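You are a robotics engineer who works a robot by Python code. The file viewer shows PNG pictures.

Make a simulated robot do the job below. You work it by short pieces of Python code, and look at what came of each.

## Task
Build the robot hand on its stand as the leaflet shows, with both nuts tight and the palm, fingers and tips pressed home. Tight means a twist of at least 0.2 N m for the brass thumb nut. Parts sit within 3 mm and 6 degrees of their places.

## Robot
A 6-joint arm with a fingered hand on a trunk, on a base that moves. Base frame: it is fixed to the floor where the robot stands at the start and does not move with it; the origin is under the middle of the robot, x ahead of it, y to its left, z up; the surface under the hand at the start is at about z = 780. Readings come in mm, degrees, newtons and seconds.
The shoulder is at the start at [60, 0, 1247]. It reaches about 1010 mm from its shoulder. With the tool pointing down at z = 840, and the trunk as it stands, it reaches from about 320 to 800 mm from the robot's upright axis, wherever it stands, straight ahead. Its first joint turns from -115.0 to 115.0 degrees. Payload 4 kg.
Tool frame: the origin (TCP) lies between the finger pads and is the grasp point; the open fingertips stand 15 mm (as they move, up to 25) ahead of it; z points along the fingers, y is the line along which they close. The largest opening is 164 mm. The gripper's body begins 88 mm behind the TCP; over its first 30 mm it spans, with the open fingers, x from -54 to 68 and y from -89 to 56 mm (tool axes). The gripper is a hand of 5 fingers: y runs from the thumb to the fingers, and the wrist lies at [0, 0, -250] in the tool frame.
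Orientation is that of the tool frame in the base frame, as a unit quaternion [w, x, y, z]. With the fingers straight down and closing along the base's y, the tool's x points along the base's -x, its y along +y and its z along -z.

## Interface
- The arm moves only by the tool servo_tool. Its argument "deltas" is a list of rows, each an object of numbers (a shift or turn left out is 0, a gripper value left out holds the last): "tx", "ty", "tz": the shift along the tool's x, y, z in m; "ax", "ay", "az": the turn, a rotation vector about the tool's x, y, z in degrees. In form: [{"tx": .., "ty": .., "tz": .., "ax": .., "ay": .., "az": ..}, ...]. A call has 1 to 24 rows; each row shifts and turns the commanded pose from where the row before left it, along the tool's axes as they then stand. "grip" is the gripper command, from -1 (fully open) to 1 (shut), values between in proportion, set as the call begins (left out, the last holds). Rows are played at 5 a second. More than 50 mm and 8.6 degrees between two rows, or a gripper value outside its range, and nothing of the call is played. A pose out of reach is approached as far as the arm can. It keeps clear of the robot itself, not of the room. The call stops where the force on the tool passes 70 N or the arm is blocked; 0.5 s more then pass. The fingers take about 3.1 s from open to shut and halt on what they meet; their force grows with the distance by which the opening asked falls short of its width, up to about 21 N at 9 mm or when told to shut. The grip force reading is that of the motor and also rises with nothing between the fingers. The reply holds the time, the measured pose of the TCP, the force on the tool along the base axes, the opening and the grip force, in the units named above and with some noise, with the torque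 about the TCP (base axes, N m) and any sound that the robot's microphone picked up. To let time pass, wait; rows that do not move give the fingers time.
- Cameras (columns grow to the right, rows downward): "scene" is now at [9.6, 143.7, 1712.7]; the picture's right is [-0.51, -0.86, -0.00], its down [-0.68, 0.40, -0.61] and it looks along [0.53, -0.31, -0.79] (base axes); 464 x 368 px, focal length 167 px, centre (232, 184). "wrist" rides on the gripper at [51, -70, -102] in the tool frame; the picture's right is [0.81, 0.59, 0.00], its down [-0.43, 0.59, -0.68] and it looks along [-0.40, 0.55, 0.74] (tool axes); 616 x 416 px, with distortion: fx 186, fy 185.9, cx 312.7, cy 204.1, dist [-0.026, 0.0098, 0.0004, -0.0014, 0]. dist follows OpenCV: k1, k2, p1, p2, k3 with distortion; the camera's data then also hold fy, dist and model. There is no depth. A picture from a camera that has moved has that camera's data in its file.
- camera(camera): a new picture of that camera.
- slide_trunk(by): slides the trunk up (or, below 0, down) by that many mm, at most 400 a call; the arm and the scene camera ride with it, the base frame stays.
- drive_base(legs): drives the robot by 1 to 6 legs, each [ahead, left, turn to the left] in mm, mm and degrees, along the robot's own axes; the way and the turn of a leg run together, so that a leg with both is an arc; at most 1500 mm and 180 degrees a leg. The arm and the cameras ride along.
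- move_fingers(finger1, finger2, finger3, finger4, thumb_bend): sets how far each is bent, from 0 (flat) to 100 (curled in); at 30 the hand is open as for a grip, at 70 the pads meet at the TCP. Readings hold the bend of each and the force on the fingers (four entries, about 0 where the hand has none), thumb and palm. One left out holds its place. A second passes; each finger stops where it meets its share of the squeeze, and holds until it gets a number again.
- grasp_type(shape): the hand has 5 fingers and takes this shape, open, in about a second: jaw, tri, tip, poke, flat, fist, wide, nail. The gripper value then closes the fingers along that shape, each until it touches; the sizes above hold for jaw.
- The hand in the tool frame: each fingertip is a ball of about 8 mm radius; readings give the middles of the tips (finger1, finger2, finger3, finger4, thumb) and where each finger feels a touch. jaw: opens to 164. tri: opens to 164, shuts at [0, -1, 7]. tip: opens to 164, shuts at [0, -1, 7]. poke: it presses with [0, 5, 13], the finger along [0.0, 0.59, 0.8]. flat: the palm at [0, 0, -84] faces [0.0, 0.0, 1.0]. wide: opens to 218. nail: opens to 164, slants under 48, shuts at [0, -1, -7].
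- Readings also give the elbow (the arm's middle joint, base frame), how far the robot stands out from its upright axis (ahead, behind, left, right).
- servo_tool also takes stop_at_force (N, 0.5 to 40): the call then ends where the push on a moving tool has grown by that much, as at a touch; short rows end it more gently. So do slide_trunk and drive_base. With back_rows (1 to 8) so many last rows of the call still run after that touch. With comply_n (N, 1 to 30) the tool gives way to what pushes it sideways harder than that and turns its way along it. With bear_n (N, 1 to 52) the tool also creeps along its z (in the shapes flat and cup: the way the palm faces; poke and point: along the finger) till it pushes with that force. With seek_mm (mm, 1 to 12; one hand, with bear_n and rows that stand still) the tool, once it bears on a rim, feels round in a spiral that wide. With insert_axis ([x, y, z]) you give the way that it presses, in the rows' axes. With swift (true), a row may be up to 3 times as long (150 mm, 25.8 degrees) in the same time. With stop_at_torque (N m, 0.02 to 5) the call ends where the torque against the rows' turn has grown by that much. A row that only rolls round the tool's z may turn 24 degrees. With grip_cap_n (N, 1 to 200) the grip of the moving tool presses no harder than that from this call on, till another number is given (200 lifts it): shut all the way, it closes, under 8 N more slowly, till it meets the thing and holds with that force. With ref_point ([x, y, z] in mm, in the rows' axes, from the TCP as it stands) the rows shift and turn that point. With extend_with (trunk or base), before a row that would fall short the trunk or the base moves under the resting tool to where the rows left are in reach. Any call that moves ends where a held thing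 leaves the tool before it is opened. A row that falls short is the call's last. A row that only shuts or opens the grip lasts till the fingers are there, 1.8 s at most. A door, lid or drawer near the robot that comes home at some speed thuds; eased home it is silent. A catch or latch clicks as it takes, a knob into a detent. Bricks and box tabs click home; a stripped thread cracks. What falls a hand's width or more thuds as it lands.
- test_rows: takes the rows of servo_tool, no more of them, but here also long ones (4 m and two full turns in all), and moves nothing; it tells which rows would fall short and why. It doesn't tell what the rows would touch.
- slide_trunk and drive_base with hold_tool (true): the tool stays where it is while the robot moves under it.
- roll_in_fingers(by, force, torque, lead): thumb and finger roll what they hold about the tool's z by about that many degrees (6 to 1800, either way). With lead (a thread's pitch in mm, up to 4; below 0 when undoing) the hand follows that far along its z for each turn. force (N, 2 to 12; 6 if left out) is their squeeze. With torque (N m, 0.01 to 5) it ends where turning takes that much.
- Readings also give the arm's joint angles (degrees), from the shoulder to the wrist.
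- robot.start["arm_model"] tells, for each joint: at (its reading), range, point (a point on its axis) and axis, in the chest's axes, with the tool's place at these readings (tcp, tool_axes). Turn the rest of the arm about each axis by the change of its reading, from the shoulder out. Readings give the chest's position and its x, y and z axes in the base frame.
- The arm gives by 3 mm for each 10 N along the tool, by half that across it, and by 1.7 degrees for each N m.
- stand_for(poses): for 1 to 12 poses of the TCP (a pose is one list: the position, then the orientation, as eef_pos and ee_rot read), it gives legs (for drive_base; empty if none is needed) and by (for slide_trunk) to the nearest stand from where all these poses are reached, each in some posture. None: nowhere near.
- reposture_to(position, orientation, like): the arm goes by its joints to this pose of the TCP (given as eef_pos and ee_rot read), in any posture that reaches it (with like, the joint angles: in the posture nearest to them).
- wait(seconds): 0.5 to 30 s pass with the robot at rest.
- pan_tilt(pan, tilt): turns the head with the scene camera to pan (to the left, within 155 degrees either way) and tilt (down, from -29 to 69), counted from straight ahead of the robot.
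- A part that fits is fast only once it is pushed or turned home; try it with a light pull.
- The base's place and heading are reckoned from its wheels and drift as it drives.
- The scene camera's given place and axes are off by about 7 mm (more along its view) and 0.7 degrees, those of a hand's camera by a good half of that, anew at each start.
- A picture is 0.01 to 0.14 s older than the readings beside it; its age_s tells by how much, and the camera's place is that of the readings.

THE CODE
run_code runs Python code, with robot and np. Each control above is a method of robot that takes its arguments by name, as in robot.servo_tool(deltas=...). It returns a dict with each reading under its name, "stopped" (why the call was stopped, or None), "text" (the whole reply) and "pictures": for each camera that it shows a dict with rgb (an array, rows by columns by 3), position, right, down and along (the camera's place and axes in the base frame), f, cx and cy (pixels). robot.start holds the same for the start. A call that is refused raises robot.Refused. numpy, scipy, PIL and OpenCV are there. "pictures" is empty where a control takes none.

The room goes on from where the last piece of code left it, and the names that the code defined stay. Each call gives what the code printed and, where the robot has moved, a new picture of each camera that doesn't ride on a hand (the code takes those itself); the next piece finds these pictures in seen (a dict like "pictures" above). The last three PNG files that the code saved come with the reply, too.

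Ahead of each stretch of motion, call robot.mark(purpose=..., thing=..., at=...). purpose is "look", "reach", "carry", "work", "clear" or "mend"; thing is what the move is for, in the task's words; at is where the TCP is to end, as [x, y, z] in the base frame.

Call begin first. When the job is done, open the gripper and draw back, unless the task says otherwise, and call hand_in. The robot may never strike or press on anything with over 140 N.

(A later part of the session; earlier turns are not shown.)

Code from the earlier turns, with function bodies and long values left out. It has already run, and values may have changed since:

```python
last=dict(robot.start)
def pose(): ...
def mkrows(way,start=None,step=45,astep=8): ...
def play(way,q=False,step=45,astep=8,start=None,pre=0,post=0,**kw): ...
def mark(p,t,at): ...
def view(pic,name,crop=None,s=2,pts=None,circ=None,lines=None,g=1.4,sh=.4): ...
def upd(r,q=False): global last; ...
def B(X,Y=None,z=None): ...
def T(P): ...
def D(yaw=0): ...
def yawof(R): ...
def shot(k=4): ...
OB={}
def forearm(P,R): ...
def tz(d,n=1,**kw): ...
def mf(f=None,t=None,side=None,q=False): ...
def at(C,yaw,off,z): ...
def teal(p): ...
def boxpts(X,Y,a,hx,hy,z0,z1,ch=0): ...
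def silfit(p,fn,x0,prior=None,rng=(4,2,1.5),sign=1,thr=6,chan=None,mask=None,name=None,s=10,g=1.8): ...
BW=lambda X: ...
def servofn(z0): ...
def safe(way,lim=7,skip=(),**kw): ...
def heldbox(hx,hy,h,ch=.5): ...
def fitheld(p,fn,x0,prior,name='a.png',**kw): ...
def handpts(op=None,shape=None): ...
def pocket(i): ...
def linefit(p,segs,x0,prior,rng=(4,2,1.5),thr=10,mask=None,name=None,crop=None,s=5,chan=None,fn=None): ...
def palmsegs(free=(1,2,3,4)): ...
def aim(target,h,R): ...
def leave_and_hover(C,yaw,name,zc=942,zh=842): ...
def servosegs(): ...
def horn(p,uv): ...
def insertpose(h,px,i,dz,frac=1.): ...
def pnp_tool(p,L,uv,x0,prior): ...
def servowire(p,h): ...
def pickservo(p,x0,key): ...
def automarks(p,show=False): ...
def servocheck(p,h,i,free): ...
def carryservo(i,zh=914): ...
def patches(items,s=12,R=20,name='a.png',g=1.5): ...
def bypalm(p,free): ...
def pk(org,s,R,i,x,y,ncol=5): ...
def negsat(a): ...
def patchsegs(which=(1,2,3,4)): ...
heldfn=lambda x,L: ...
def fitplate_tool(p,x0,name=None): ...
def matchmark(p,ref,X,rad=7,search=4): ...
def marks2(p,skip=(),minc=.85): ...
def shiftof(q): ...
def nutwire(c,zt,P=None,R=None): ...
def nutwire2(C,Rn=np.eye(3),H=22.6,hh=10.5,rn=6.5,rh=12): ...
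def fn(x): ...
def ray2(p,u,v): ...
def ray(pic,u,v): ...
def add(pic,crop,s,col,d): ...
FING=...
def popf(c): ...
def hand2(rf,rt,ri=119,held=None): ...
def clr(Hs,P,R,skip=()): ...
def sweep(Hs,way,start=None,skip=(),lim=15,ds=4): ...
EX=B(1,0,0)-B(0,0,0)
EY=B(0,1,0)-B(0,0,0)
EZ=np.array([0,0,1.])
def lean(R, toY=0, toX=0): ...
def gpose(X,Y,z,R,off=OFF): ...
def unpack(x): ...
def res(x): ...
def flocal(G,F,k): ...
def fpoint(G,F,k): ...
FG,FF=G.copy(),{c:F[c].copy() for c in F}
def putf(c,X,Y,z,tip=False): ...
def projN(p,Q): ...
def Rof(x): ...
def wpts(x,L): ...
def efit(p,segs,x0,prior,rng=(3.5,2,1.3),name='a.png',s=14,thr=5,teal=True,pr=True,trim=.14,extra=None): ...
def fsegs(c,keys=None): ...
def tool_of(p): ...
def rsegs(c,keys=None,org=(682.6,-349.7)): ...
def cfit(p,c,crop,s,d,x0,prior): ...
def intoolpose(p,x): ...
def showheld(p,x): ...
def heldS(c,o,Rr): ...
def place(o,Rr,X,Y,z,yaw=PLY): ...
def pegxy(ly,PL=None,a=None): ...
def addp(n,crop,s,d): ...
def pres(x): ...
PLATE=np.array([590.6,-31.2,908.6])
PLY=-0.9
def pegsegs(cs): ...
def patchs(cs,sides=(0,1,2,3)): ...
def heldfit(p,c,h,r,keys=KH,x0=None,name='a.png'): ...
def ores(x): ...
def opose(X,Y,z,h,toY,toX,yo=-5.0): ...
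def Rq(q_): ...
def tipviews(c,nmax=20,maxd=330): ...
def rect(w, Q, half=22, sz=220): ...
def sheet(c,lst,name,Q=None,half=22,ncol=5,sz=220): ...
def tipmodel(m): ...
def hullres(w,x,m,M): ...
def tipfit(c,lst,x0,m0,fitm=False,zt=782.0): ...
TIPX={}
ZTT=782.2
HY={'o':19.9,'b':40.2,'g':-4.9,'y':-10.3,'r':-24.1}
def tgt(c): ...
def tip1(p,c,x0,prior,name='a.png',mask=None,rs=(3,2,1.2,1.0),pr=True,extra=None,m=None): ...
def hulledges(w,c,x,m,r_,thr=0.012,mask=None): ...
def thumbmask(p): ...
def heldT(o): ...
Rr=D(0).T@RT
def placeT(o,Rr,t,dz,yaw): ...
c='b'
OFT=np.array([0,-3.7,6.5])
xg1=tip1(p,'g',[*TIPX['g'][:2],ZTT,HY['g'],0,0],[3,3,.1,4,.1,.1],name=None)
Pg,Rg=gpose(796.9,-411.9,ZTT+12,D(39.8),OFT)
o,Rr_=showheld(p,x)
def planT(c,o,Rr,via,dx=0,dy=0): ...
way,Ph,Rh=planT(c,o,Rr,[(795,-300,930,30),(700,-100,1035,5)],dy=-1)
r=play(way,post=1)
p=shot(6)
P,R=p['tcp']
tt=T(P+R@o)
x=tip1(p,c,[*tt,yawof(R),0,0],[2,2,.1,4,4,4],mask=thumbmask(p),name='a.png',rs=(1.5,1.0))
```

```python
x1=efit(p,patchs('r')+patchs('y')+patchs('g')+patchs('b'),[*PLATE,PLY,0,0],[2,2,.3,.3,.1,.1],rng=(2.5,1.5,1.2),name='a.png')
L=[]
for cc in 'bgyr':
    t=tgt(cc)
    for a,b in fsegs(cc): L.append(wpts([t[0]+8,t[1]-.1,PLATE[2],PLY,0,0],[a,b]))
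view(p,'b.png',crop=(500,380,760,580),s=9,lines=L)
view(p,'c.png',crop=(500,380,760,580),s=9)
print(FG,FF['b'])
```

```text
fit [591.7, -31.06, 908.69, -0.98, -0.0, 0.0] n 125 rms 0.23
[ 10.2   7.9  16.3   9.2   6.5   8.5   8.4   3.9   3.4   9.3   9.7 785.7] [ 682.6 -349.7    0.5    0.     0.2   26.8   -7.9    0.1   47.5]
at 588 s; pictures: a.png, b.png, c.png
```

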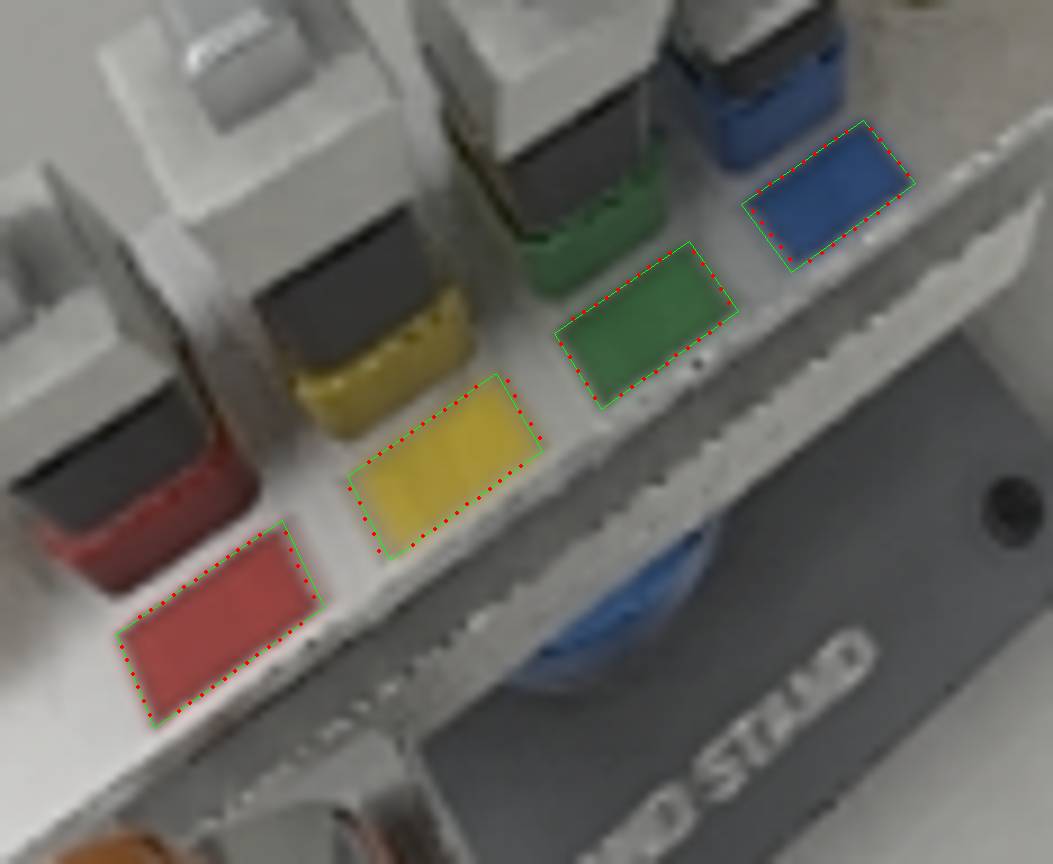

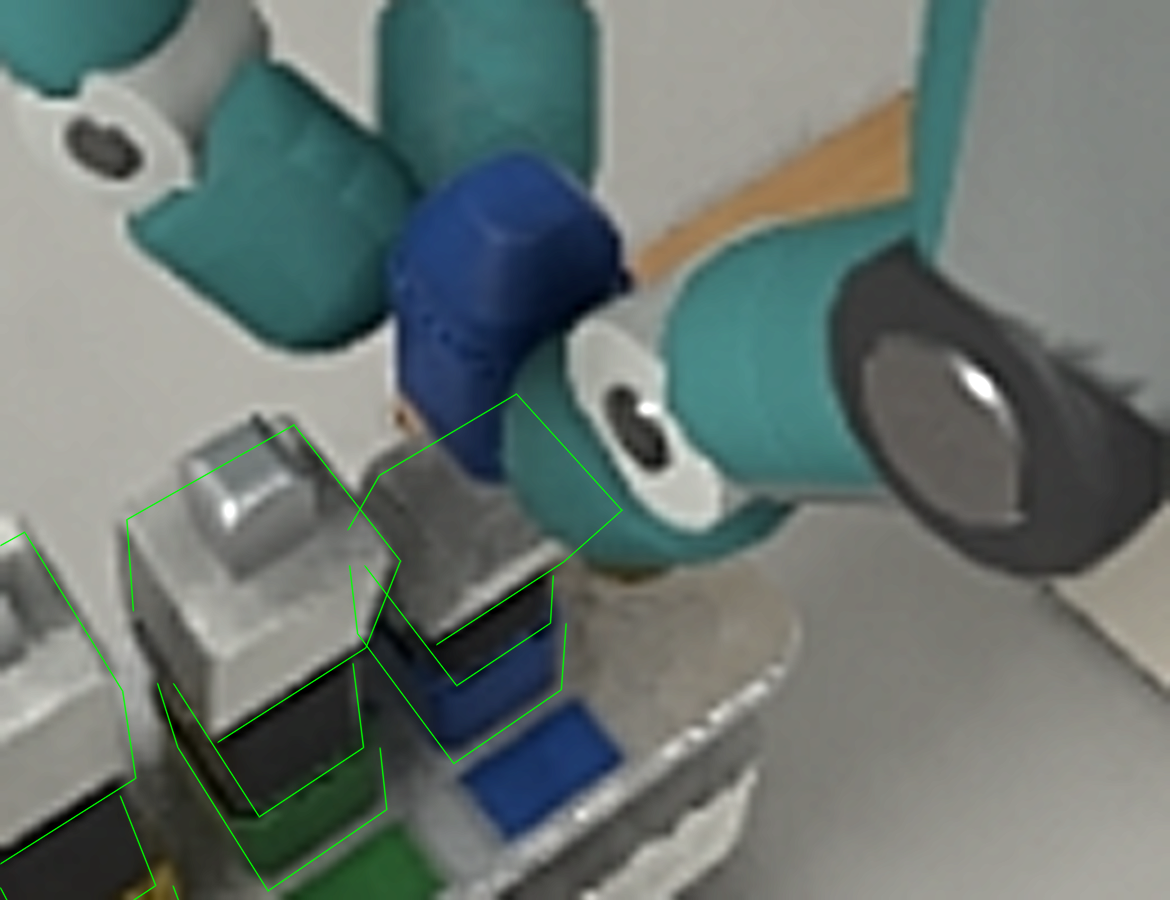

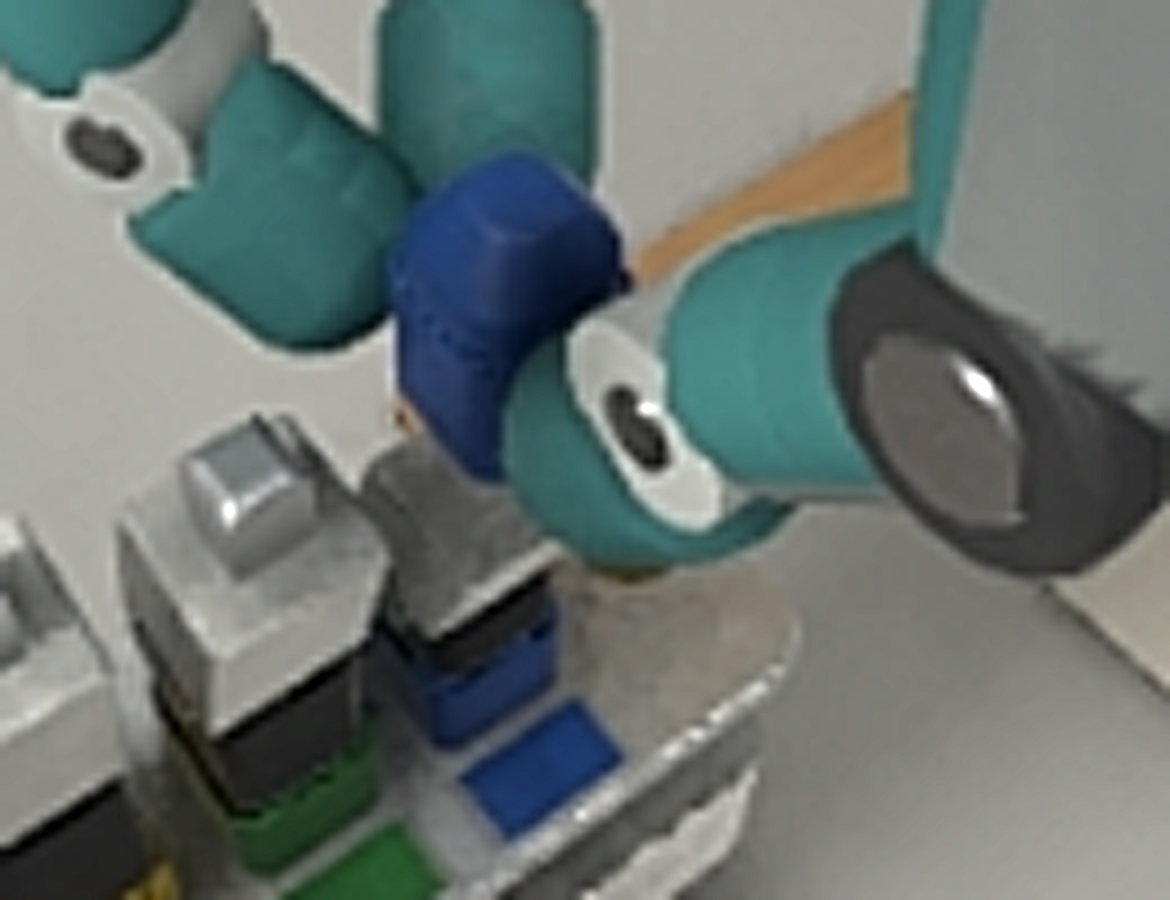

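```python
for cc,ks in (('g',['w0-+ w0--','w0++ w1++','w0-- w1--','w1+- w1--','w1++ w1+-','w1-+ w1--','w1-+ w1++','w0-+ w1-+']),('b',['w0-+ w0--','w0++ w1++','w0-+ w1-+','k0-+ k0--','b0-+ b0--','b0++ b0-+'])):
    t=tgt(cc)
    xx=efit(p,fsegs(cc,ks),[t[0]+8+1.1,t[1]-.1+.15,PLATE[2],PLY,0,0],[1,1,.3,1,.5,.5],rng=(1.5,1.2),name=cc+'.png')
    print(cc,'top',T(wpts(xx,[(-8,0,FING[cc]['ht'])])[0]).round(2))
P,R=pose()
xh=tip1(p,'b',[582.5,-69.4,971.5,-.9,0,0],[1,1,.5,3,1,1],mask=thumbmask(p),name='c.png')
print(T(P),T(P+R@o))
```

```text
fit [590.5, -43.28, 909.13, -1.09, 0.01, 0.68] n 60 rms 0.44
g top [583.2 -43.1 972.3]
fit [590.79, -68.1, 908.58, -0.61, -0.02, -0.29] n 34 rms 0.33
b top [582.5 -68.  956. ]
tip b [582.11, -69.6, 971.51, -0.39, 0.6, -0.14] n 56 rms 0.35
[585.8 -69.6 990.6] [582.8 -69.2 971.5]
at 588 s; pictures: g.png, b.png, c.png
```

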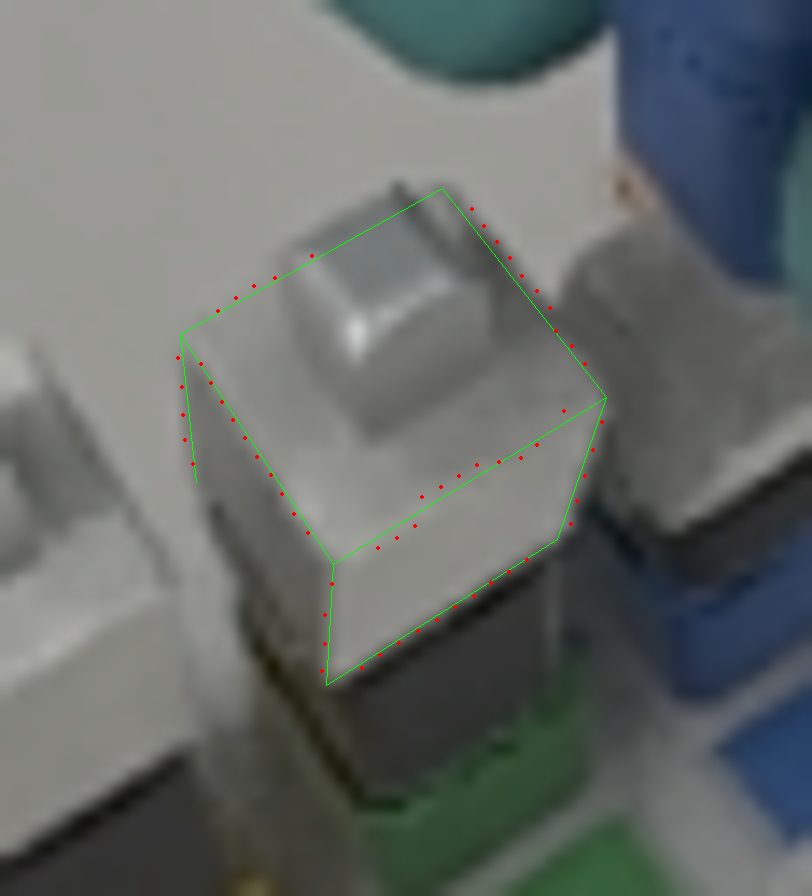

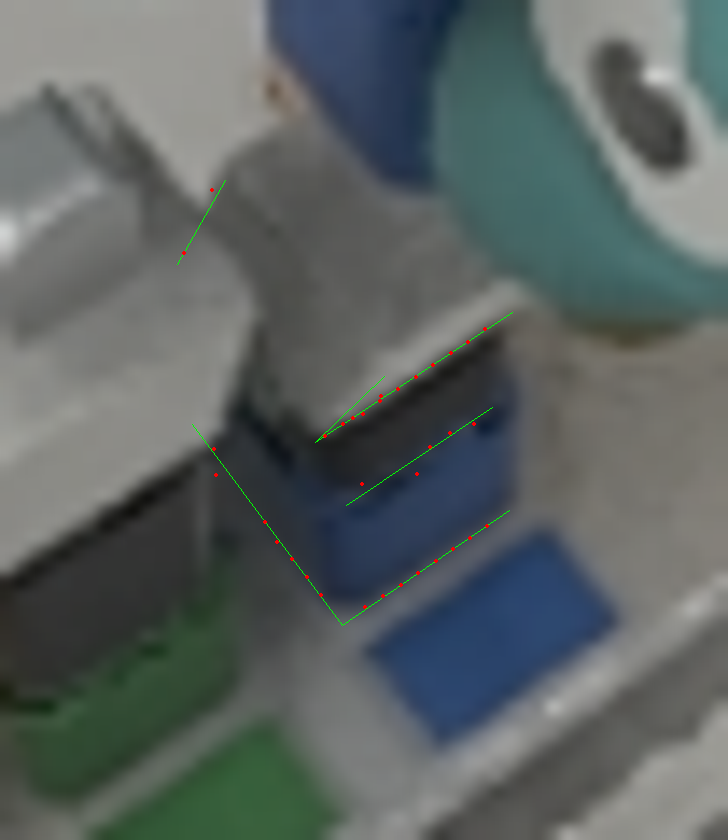

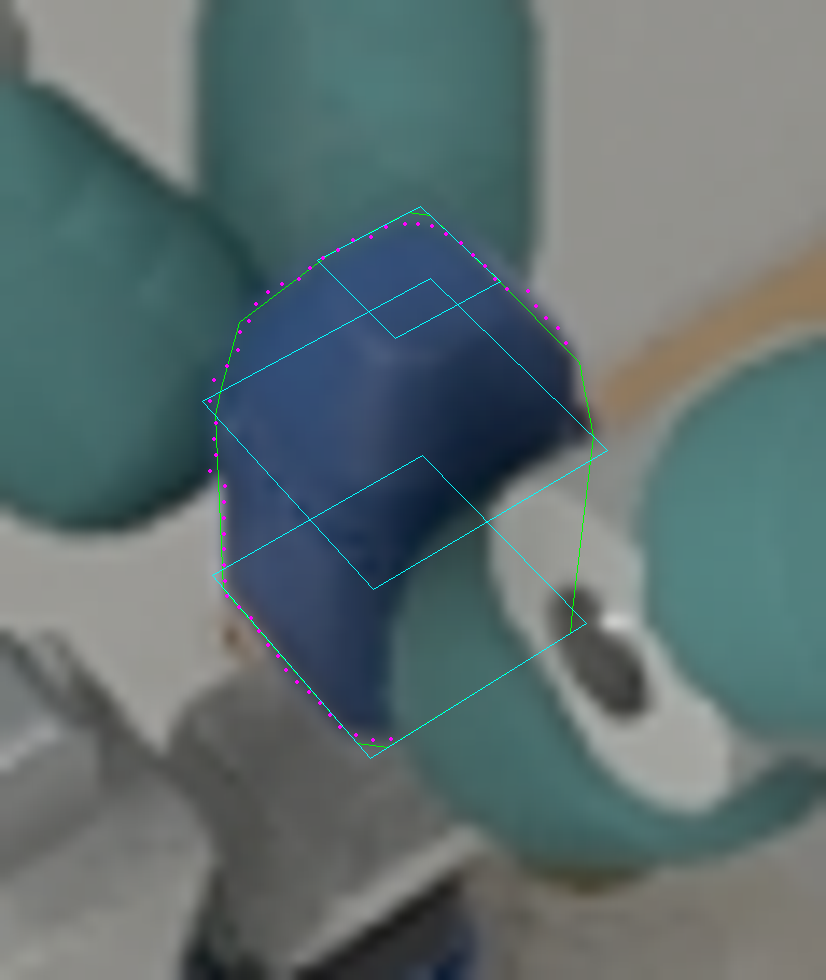

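```python
P,R=pose(); P0=P.copy()
mark('work','blue tip',P+.5*EX+1.0*EY-15.5*EZ)
r=play([(P+.5*EX+1.0*EY-3*EZ,R,3),(P+.5*EX+1.0*EY-16*EZ,R,2)],stop_at_force=5,post=1)
print(r['text'][:700]); print(T(pose()[0])-T(P0))
p=shot(6); W123=p; view(p,'a.png',crop=(500,380,760,580),s=8)
```

```text
t 590.2 stop stopped in row 7: the force on the tool changed by as much as was aske T [585.1 -68.3 983.2] yaw -1.0 tilt [-0.   0.2] F [-0.7  0.4 -2. ] M [0.02, 0.07, -0.02] op 15.9 ff [0.1, 6.5, 5.7, 0.0, 13.2, 0.0]
time: 590.2
eef_pos: [501.4, -309.2, 983.2]
ee_rot: [-0.001, 0.848, 0.53, 0.001]
ft_force: [-0.5, 0.7, -2.0]
torque: [0.05, 0.05, -0.02]
opening: 15.9
gripper_force: 11.8
shape: tip
bend: [28.0, 68.0, 68.0, 27.0, 65.0]
finger forces: [0.1, 6.5, 5.7, 0.0, 13.2, 0.0]
fingertips: [[89.3, -29.0, 4.9], [8.1, 10.8, 6.4], [-8.3, 11.3, 6.1], [-88.8, -29.2, 4.3], [-0.3, -16.7, 6.7]]
touch: [-, [7.8, 4.8, 5.6], [-7.6, 4.6, 5.7], -, [0.6, -11.8, 5.9]]
joint angles: [8.1, 17.1, 0.0, 135.3, 0.4, 27.7, -7.4]
elbow: [313.8, -189.8, 1569.8]
joints allow a turn about the tool's z of: [180.0, -160.0]
trunk travel left (down, up): [-775.0, 215.0]
robot x, y, heading: [140.6, -86.2, -24.8]
stands out: [476.0, 3
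[-0.7  1.3 -7.4]
at 590 s; pictures: scene, a.png
```

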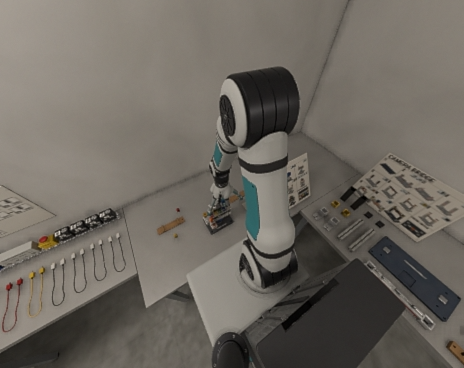

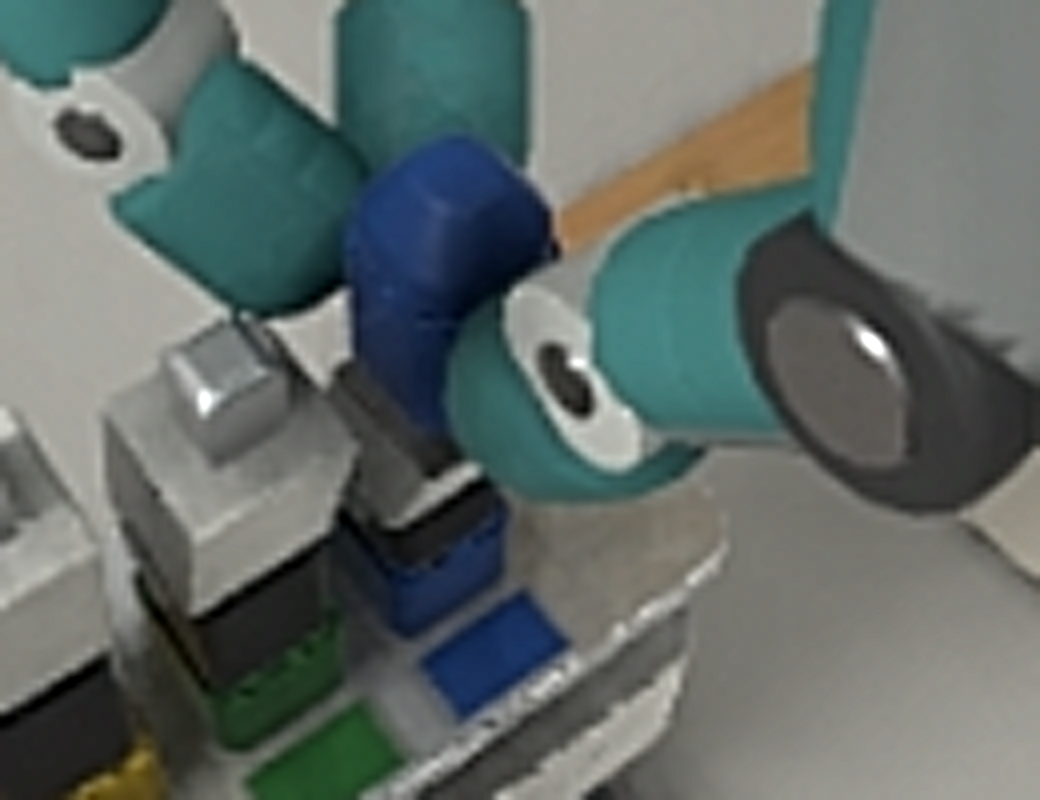

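```python
P,R=pose(); oo=T(P+R@o)
x1=efit(p,patchs('r')+patchs('y')+patchs('g')+patchs('b'),[*PLATE,PLY,0,0],[2,2,.3,.3,.1,.1],rng=(2.5,1.5,1.2),name=None)
for cc,ks in (('g',['w0-+ w0--','w0++ w1++','w0-- w1--','w1+- w1--','w1++ w1+-','w1-+ w1--','w1-+ w1++','w0-+ w1-+']),('b',['w0-+ w0--','w0++ w1++','w0-+ w1-+','k0-+ k0--','b0-+ b0--','b0++ b0-+'])):
    t=tgt(cc)
    xx=efit(p,fsegs(cc,ks),[t[0]+8+x1[0]-PLATE[0],t[1]-.1+x1[1]-PLATE[1],PLATE[2],PLY,0,0],[1,1,.3,1,.5,.5],rng=(1.5,1.2),name=cc+'.png')
    print(cc,'top',T(wpts(xx,[(-8,0,FING[cc]['ht'])])[0]).round(2))
xh=tip1(p,'b',[*oo,-.9,0,0],[1,1,.5,3,2,2],mask=thumbmask(p),name='c.png'); print(oo)
print(r['text'][700:])
```

```text
fit [590.44, -30.77, 909.12, -0.94, -0.0, 0.0] n 127 rms 0.24
fit [588.29, -42.94, 910.99, -0.8, -0.08, 1.14] n 72 rms 0.38
g top [581.5 -42.7 974.2]
fit [589.83, -67.98, 908.6, -0.59, -0.05, -0.05] n 36 rms 0.32
b top [581.8 -67.9 956.1]
tip b [581.19, -67.96, 964.12, -0.07, 1.03, 0.56] n 56 rms 0.3
[582.1 -67.9 964.1]
52.0, 319.0, 308.0]
chest position: [143.3, -87.4, 1245.7]
chest axes: [[0.9067, -0.4218, -0.0009], [0.4218, 0.9067, -0.0007], [0.0011, 0.0003, 1.0]]
head pan, tilt: [-30.7, 52.3]
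stopped in row 7: the force on the tool changed by as much as was asked; the commanded pose now lies on the row's line, as far along as the tool got
at 590 s; pictures: g.png, b.png, c.png
```

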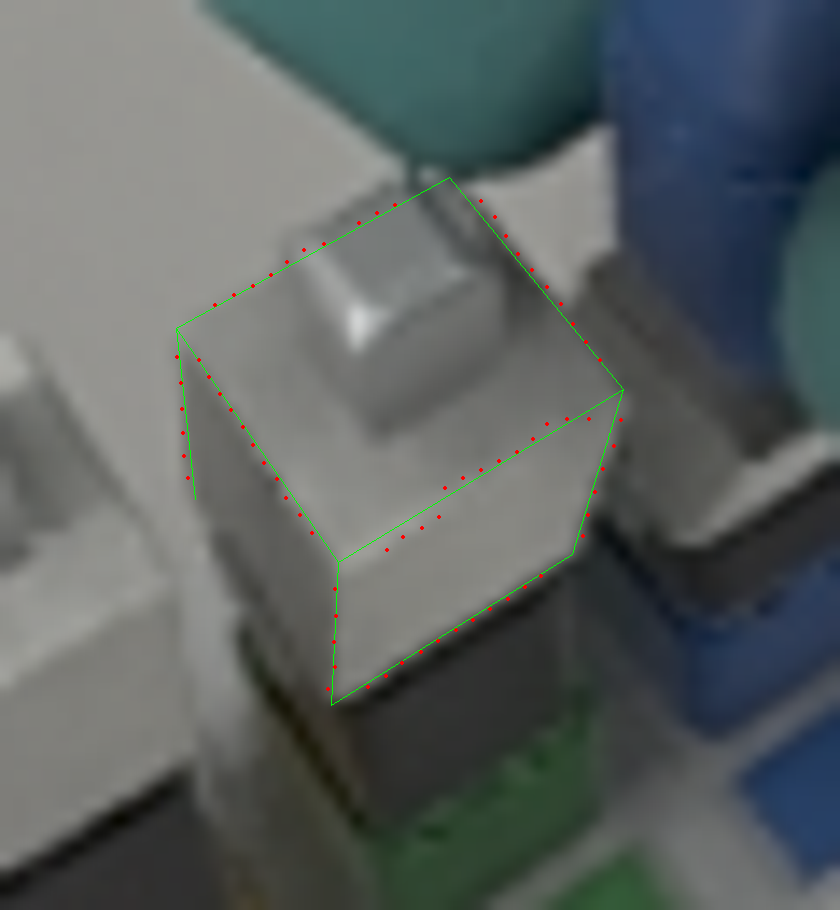

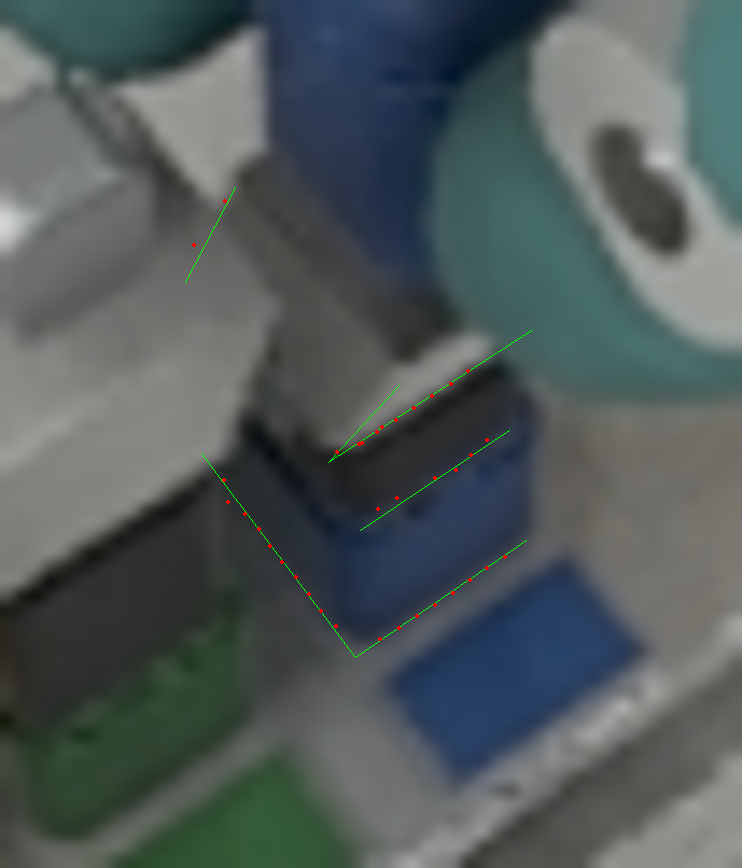

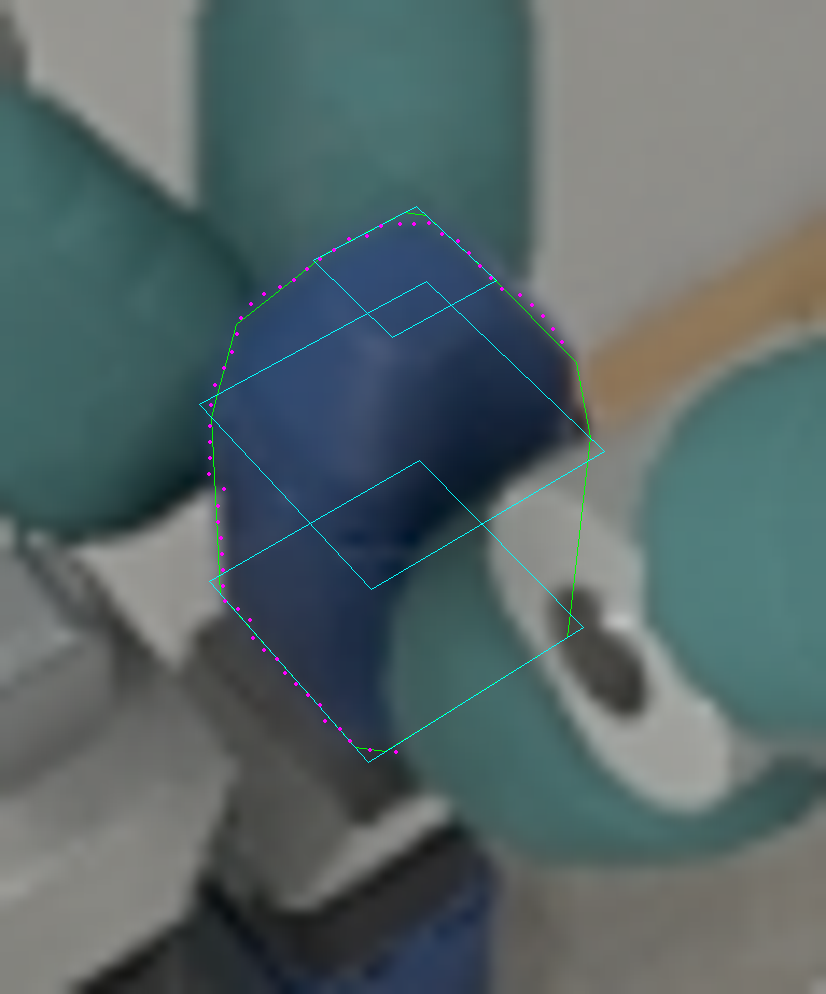

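```python
P,R=pose(); P0=P.copy()
r=play([(P+.3*EX+.3*EY-1.5*EZ,R,1.6),(P+.3*EX+.3*EY-13*EZ,R,1.5)],pre=2,stop_at_force=18,grip=1,grip_cap_n=20,post=1)
print([l for l in r['text'].split('\n') if 'heard' in l or 'stopped' in l or 'fingertips' in l or 'touch' in l]); print(T(pose()[0])-T(P0))
p=shot(6); W124=p; view(p,'a.png',crop=(500,380,760,580),s=8)
P,R=pose(); oo=T(P+R@o); print(oo)
xh=tip1(p,'b',[*oo,-.9,0,0],[1,1,2,3,2,2],mask=thumbmask(p),name='c.png')
```

```text
t 592.8 stop  T [586.1 -68.8 974.7] yaw -1.0 tilt [0.1 0.2] F [-3.2  0.9 16.5] M [0.01, 0.1, 0.02] op 16.2 ff [0.0, 12.6, 12.0, 0.0, 26.1, 0.0]
  >> ['heard: snap']
['fingertips: [[89.3, -29.0, 4.9], [6.7, 10.0, 4.3], [-7.7, 10.6, 5.2], [-88.6, -29.5, 6.2], [-0.3, -16.7, 6.7]]', 'touch: [-, [7.6, 5.5, 4.7], [-6.6, 4.4, 5.4], -, [0.5, -12.5, 5.4]]', 'heard: snap']
[ 1.  -0.5 -8.5]
[583.2 -68.4 955.6]
tip b [582.47, -68.59, 956.89, 0.11, 2.11, 0.82] n 56 rms 0.48
at 593 s; pictures: scene, a.png, c.png
```

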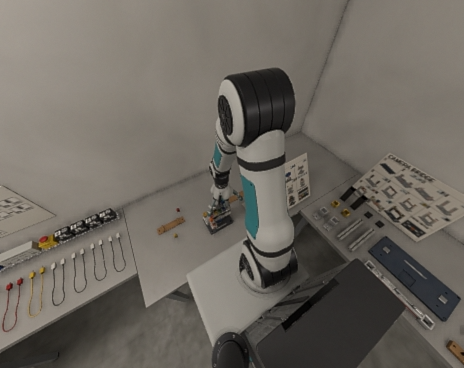

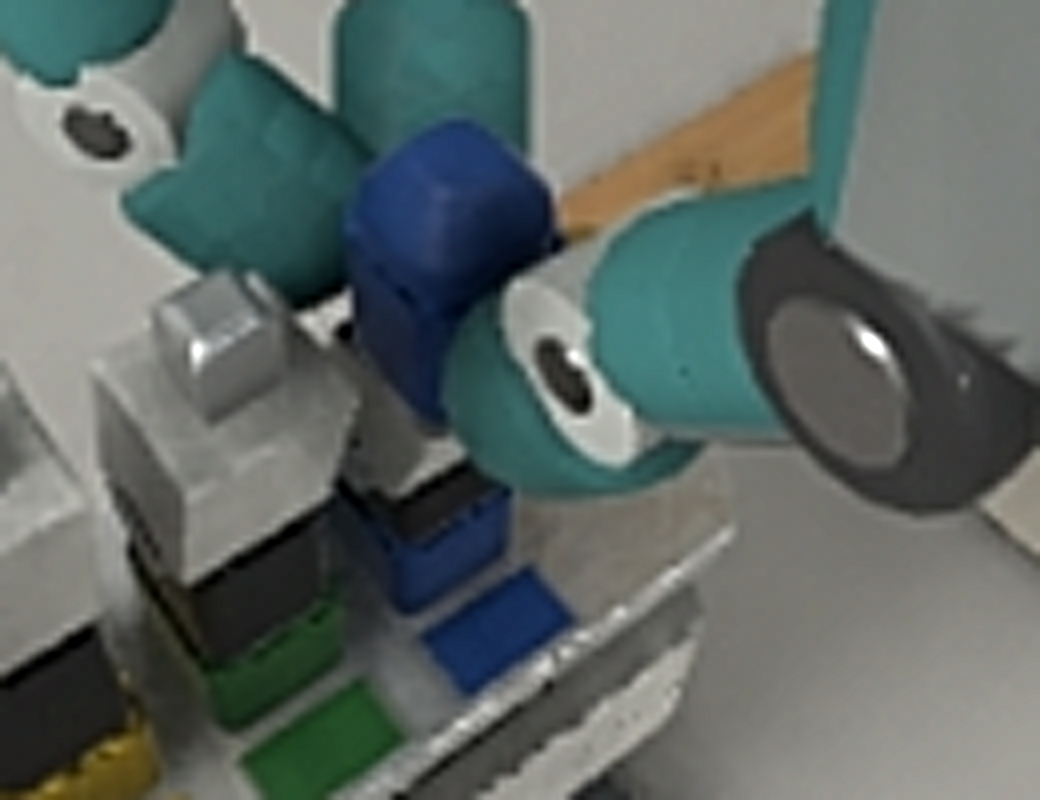

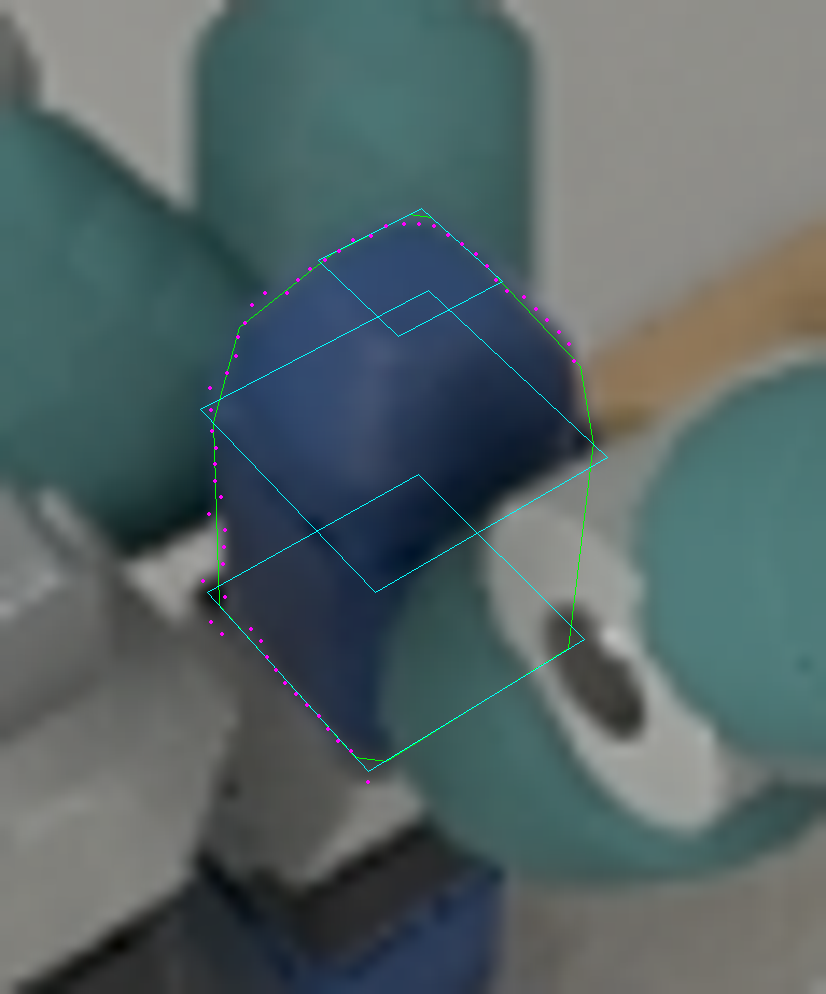

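```python
print(TIPX,HY,OFT,ZTT); 
for k,v in OB.items(): print(k,np.round(np.array(v,dtype=object).astype(float),1).tolist() if not any(isinstance(e,(str,list,tuple,np.ndarray)) for e in v) else v)
```

```text
{'o': array([702.4,  75.1,  19.9]), 'b': array([ 796.7, -410.9,  -49.8]), 'g': array([ 777.6, -485. ,   -3.5]), 'r': array([780. , 151.5, -24.1]), 'y': array([631.3, 219.2, -10.3])} {'o': 19.9, 'b': 40.2, 'g': -3.5, 'y': -10.3, 'r': -24.1} [ 0.  -3.7  6.5] 782.2
wall [1090.0, 0.0, 0.0, 2000.0, 100.0, 2000.0, 0.0]
stand [593.0, -31.0, 780.0, 790.0, 52.0, 72.0, 0.0]
boss [592.0, -31.4, 780.0, 847.0, 21.0, 21.0, 0.0]
rack [684.0, -275.0, 780.0, 785.0, 16.0, 150.0, 0.0]
palm [591.0, -31.0, 850.0, 908.6, 25.5, 75.0, -0.7]
tblock [549.0, 14.2, 850.0, 872.0, 16.0, 14.0, -0.6]
rest [708.0, 220.0, 780.0, 798.0, 16.0, 82.0, 0.0]
nutL [592.0, 36.0, 909.0, 935.0, 11.2, 4.7, 0.0]
nutR [590.3, -96.6, 909.0, 935.0, 11.2, 4.7, 0.0]
strutA0 [593.0, -297.0, 784.0, 804.0, 20.0, 3.0, 0.0]
strutA1 [586.5, -297.0, 804.0, 824.0, 20.0, 3.0, 0.0]
strutA2 [580.0, -297.0, 824.0, 844.0, 20.0, 3.0, 0.0]
strutA3 [573.5, -297.0, 844.0, 864.0, 20.0, 3.0, 0.0]
strutA4 [567.0, -297.0, 864.0, 884.0, 20.0, 3.0, 0.0]
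strutA5 [560.5, -297.0, 884.0, 904.0, 20.0, 3.0, 0.0]
strutA6 [554.0, -297.0, 904.0, 924.0, 20.0, 3.0, 0.0]
strutA7 [547.5, -297.0, 924.0, 944.0, 20.0, 3.0, 0.0]
strutA8 [541.0, -297.0, 944.0, 964.0, 20.0, 3.0, 0.0]
strutA9 [534.5, -297.0, 964.0, 984.0, 20.0, 3.0, 0.0]
strutA10 [528.0, -297.0, 984.0, 1004.0, 20.0, 3.0, 0.0]
strutB0 [601.0, -545.0, 784.0, 804.0, 20.0, 3.0, 0.0]
strutB1 [593.7, -545.0, 804.0, 824.0, 20.0, 3.0, 0.0]
strutB2 [586.4, -545.0, 824.0, 844.0, 20.0, 3.0, 0.0]
strutB3 [579.1, -545.0, 844.0, 864.0, 20.0, 3.0, 0.0]
strutB4 [571.8, -545.0, 864.0, 884.0, 20.0, 3.0, 0.0]
strutB5 [564.5, -545.0, 884.0, 904.0, 20.0, 3.0, 0.0]
strutB6 [557.2, -545.0, 904.0, 924.0, 20.0, 3.0, 0.0]
strutB7 [549.9, -545.0, 924.0, 944.0, 20.0, 3.0, 0.0]
strutB8 [542.6, -545.0, 944.0, 964.0, 20.0, 3.0, 0.0]
strutB9 [535.3, -545.0, 964.0, 984.0, 20.0, 3.0, 0.0]
strutB10 [528.0, -545.0, 984.0, 1004.0, 20.0, 3.0, 0.0]
foot [530.0, -422.0, 780.0, 785.0, 97.0, 211.0, 1.7]
Fbbase [590.0, -68.8, 908.6, 924.9, 10.4, 8.3, 0.0]
Fbk [590.0, -68.8, 924.6, 935.4, 9.2, 6.5, 0.0]
Fbw0 [589.0, -68.8, 935.4, 940.6, 9.5, 8.5, 0.0]
Fbw1 [587.0, -68.8, 940.6, 945.7, 9.5, 8.5, 0.0]
Fbw2 [585.0, -68.8, 945.7, 950.9, 9.5, 8.5, 0.0]
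Fbw3 [583.0, -68.8, 950.9, 956.1, 9.5, 8.5, 0.0]
Fbp [582.0, -68.8, 956.1, 965.6, 3.9, 3.9, 0.0]
nutL0 [592.0, 36.0, 909.0, 935.0, 11.2, 4.7, 45.0]
nutL1 [592.0, 36.0, 909.0, 935.0, 11.2, 4.7, 90.0]
nutL2 [592.0, 36.0, 909.0, 935.0, 11.2, 4.7, 135.0]
nutR0 [590.3, -96.6, 909.0, 935.0, 11.2, 4.7, 45.0]
nutR1 [590.3, -96.6, 909.0, 935.0, 11.2, 4.7, 90.0]
nutR2 [590.3, -96.6, 909.0, 935.0, 11.2, 4.7, 135.0]
Fgbase [590.4, -43.7, 908.6, 924.9, 10.4, 8.3, 0.0]
Fgk [590.4, -43.7, 924.6, 944.0, 9.2, 6.5, 0.0]
Fgw0 [589.4, -43.7, 944.0, 950.9, 9.5, 8.5, 0.0]
Fgw1 [587.4, -43.7, 950.9, 957.8, 9.5, 8.5, 0.0]
Fgw2 [585.4, -43.7, 957.8, 964.8, 9.5, 8.5, 0.0]
Fgw3 [583.4, -43.7, 964.8, 971.7, 9.5, 8.5, 0.0]
Fgp [582.4, -43.7, 971.7, 981.2, 3.9, 3.9, 0.0]
Fybase [590.8, -18.7, 908.6, 924.9, 10.4, 8.3, 0.0]
Fyk [590.8, -18.7, 924.6, 946.9, 9.2, 6.5, 0.0]
Fyw0 [589.8, -18.7, 946.9, 954.6, 9.5, 8.5, 0.0]
Fyw1 [587.8, -18.7, 954.6, 962.2, 9.5, 8.5, 0.0]
Fyw2 [585.8, -18.7, 962.2, 969.9, 9.5, 8.5, 0.0]
Fyw3 [583.8, -18.7, 969.9, 977.6, 9.5, 8.5, 0.0]
Fyp [582.8, -18.7, 977.6, 987.1, 3.9, 3.9, 0.0]
Frbase [591.2, 6.4, 908.6, 924.9, 10.4, 8.3, 0.0]
Frk [591.2, 6.4, 924.6, 941.9, 9.2, 6.5, 0.0]
Frw0 [590.2, 6.4, 941.9, 948.5, 9.5, 8.5, 0.0]
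Frw1 [588.2, 6.4, 948.5, 955.1, 9.5, 8.5, 0.0]
Frw2 [586.2, 6.4, 955.1, 961.7, 9.5, 8.5, 0.0]
Frw3 [584.2, 6.4, 961.7, 968.3, 9.5, 8.5, 0.0]
Frp [583.2, 6.4, 968.3, 977.8, 3.9, 3.9, 0.0]
Fobase [547.7, 15.2, 871.0, 887.3, 10.4, 8.3, 0.0]
Fok [547.7, 15.2, 887.0, 899.9, 9.2, 6.5, 0.0]
Fow0 [547.4, 16.0, 899.9, 905.8, 8.8, 9.3, 0.0]
Fow1 [546.8, 17.6, 905.8, 911.6, 8.8, 9.3, 0.0]
Fow2 [546.3, 19.3, 911.6, 917.4, 8.8, 9.3, 0.0]
Fow3 [545.7, 20.9, 917.4, 923.3, 8.8, 9.3, 0.0]
Fop [545.4, 21.7, 923.3, 951.3, 7.8, 7.8, 0.0]
Tg [777.5, -485.2, 780.0, 810.2, 7.8, 7.8, -4.9]
Tr [780.0, 151.5, 780.0, 810.2, 7.8, 7.8, -24.1]
Ty [631.3, 219.2, 780.0, 810.2, 7.8, 7.8, -10.3]
at 593 s; pictures: none, as the robot has not moved
```

```python
t=tgt('b'); OB['Fbp']=(t[0],t[1],t[2],t[2]+28,7.8,7.8,0)
P,R=pose(); print(T(P))
X,Y,_=TIPX['g']; Pg,Rg=gpose(X,Y,ZTT+12,D(HY['g']),OFT)
way=[(P+40*EZ,R,14),(B(620,-80,1035),R),(B(720,-160,1020),R),(B(765,-330,930),Rg),(B(778,-460,865),Rg),(Pg+48*EZ,Rg,20)]
Hh=hand2(17,22,119)
print(sweep(Hh,way,lim=30))
for w in way+[(Pg,Rg)]: print(T(w[0]),forearm(*w[:2]))
print(robot.test_rows(deltas=mkrows(way+[(Pg,Rg)]))['text'], len(mkrows(way)))
print(sweep(Hh,[(Pg,Rg)],start=(Pg+48*EZ,Rg),lim=30))
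```

```text
[586.1 -68.8 974.7]
{'Fg/f2': 0.4, 'Fb/th': 1.4, 'Fb/f3': 1.5, 'Fb/f2': 1.7, 'leaflet/f4': 7.8, 'Fg/th': 10.2, 'Fg/f3': 18.7, 'Fy/f2': 21.1, 'Tg/f2': 24.5, 'Tg/f3': 24.6, 'Tg/th': 24.8, 'nutR/f3': 25.2, 'Fo/f1': 29.7}
[ 586.1  -68.8 1014.7] (193, [8.0, 13.0, 0.0, 135.0, 1.0, 33.0, -8.0], 0.0)
[ 620.  -80. 1035.] (207, [9.0, 14.0, 0.0, 128.0, 0.0, 38.0, -8.0], 0.0)
[ 720. -160. 1020.] (198, [16.0, 30.0, 0.0, 107.0, 0.0, 44.0, -15.0], 0.0)
[ 765. -330.  930.] (149, [30.0, 53.0, 0.0, 81.0, 0.0, 47.0, -27.0], 0.0)
[ 778. -460.  865.] (94, [39.0, 74.0, 0.0, 49.0, 0.0, 57.0, -35.0], 0.0)
[ 781.3 -485.2  848.7] (71, [40.0, 82.0, 0.0, 37.0, 0.0, 61.0, -36.0], 0.0)
[ 781.3 -485.2  800.7] (27, [40.0, 90.0, 0.0, 28.0, 0.0, 62.0, -36.0], 0.0)
every row is in reach
fingertips at the last pose, as now bent (base frame): [[519.0, -678.0, 791.0], [514.0, -769.0, 792.0], [507.0, -781.0, 792.0], [433.0, -834.0, 791.0], [486.0, -762.0, 791.0]] 18
{'Tg/f2': 1.2, 'Tg/f3': 1.4, 'Tg/th': 1.7}
at 593 s; pictures: scene
```

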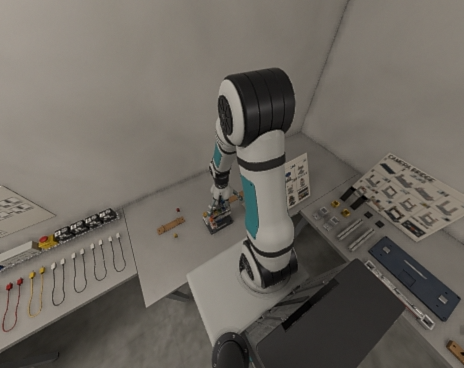

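```python
P,R=pose()
mark('clear','blue tip',P+40*EZ)
play([(P+4.3*EZ-.4*EY,R,5)],post=1)
mf(64.9,62.0,side=0)
P,R=pose()
way=[(P+40*EZ,R,14),(B(640,-66,1035),R),(B(735,-140,1015),R),(B(768,-330,930),Rg),(B(778,-460,865),Rg),(Pg+48*EZ,Rg,20)]
print(sweep(Hh,way,lim=30)); print(last['fingertips'])
p=shot(3); view(p,'a.png',crop=(500,380,760,580),s=6)
```

```text
t 593.3 stop  T [585.6 -68.2 976.2] yaw -1.0 tilt [0.1 0.1] F [-2.7  1.1  8. ] M [-0.02, 0.05, 0.02] op 16.1 ff [0.0, 11.9, 11.0, 0.0, 24.3, 0.0]
t 594.5 stop  T [586.3 -67.8 973.5] yaw -1.0 tilt [0.1 0.1] F [0.  0.1 0. ] M [-0.02, 0.01, -0.01] op 98.9 ff [0.0, 0.1, 0.0, 0.1, 0.0, 0.1]
   bend [0.0, 64.0, 64.0, 0.0, 62.0] tips [[11.3, 17.2, 6.7], [-12.4, 17.2, 5.5], [0.7, -23.7, 7.0]] touch []
{'Fg/f2': -0.6, 'Fb/th': 1.2, 'Fb/f3': 1.5, 'Fb/f2': 2.1, 'Fg/th': 9.2, 'Fg/f3': 17.6, 'Fy/f2': 20.0, 'nutR/f3': 24.2, 'Tg/f2': 24.5, 'Tg/f3': 24.6, 'Tg/th': 24.8, 'leaflet/f4': 26.8, 'Fo/f1': 29.0}
[[112.1, -36.1, -10.1], [11.3, 17.2, 6.7], [-12.4, 17.2, 5.5], [-112.5, -36.2, -10.5], [0.7, -23.7, 7.0]]
at 595 s; pictures: scene, a.png
```

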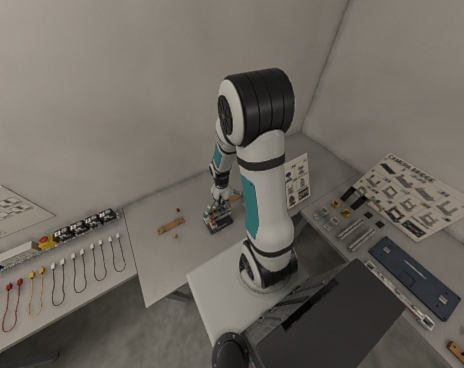

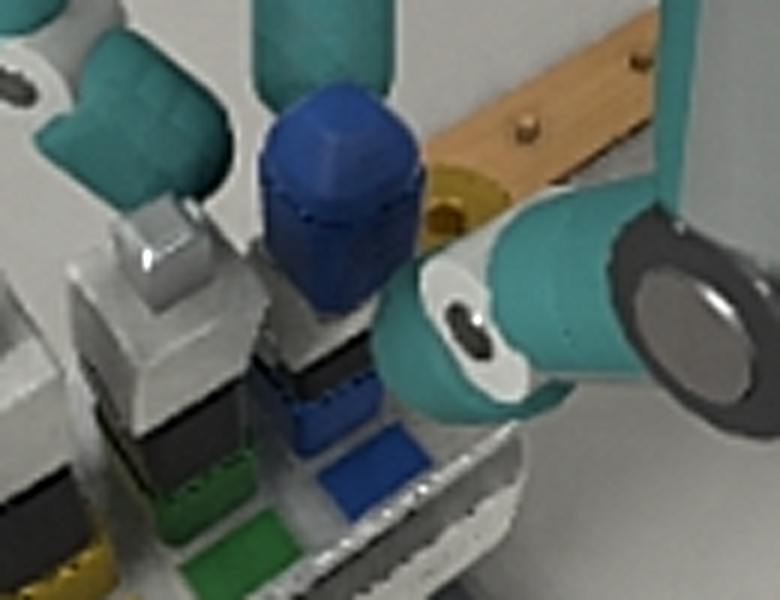

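```python
P,R=pose()
mark('clear','blue tip',P+40*EZ)
play([(P+40*EZ-.7*EY+.5*EX,R,14)],grip_cap_n=12)
mark('reach','green tip',Pg)
way=[(B(640,-66,1035),R),(B(735,-140,1015),R),(B(768,-330,930),Rg),(B(778,-460,865),Rg),(Pg+48*EZ,Rg,20)]
play(way,post=1)
c='g'; p=shot(6); W125=p
x=tip1(p,c,[X,Y,ZTT,HY[c],0,0],[3,3,.1,4,.1,.1])
view(p,'b.png'); print(last['fingertips'],last['joint angles'],last['elbow'])
```

```text
t 595.6 stop  T [ 587.6  -69.2 1012.9] yaw -1.0 tilt [0.1 0.1] F [ 0.2  0.1 -0.6] M [0.0, 0.01, 0.02] op 96.3 ff [0.0, 0.0, 0.0, 0.0, 0.0, 0.0]
t 600.2 stop  T [ 777.4 -486.7  849.2] yaw -3.5 tilt [ 0.3 -0.1] F [-0.2 -0.6 -0.2] M [0.02, -0.0, -0.01] op 96.3 ff [0.0, 0.0, 0.1, 0.0, 0.0, 0.1]
tip g [775.96, -485.41, 782.2, -4.05, 0.01, 0.01] n 57 rms 0.33
[[109.9, -35.0, -9.1], [11.3, 17.2, 6.7], [-12.4, 17.2, 5.5], [-111.7, -36.2, -10.1], [0.7, -23.7, 7.0]] [40.3, 79.3, 0.0, 41.3, 0.1, 59.0, -36.7] [342.5, -437.5, 1274.8]
at 600 s; pictures: scene, a.png, b.png
```

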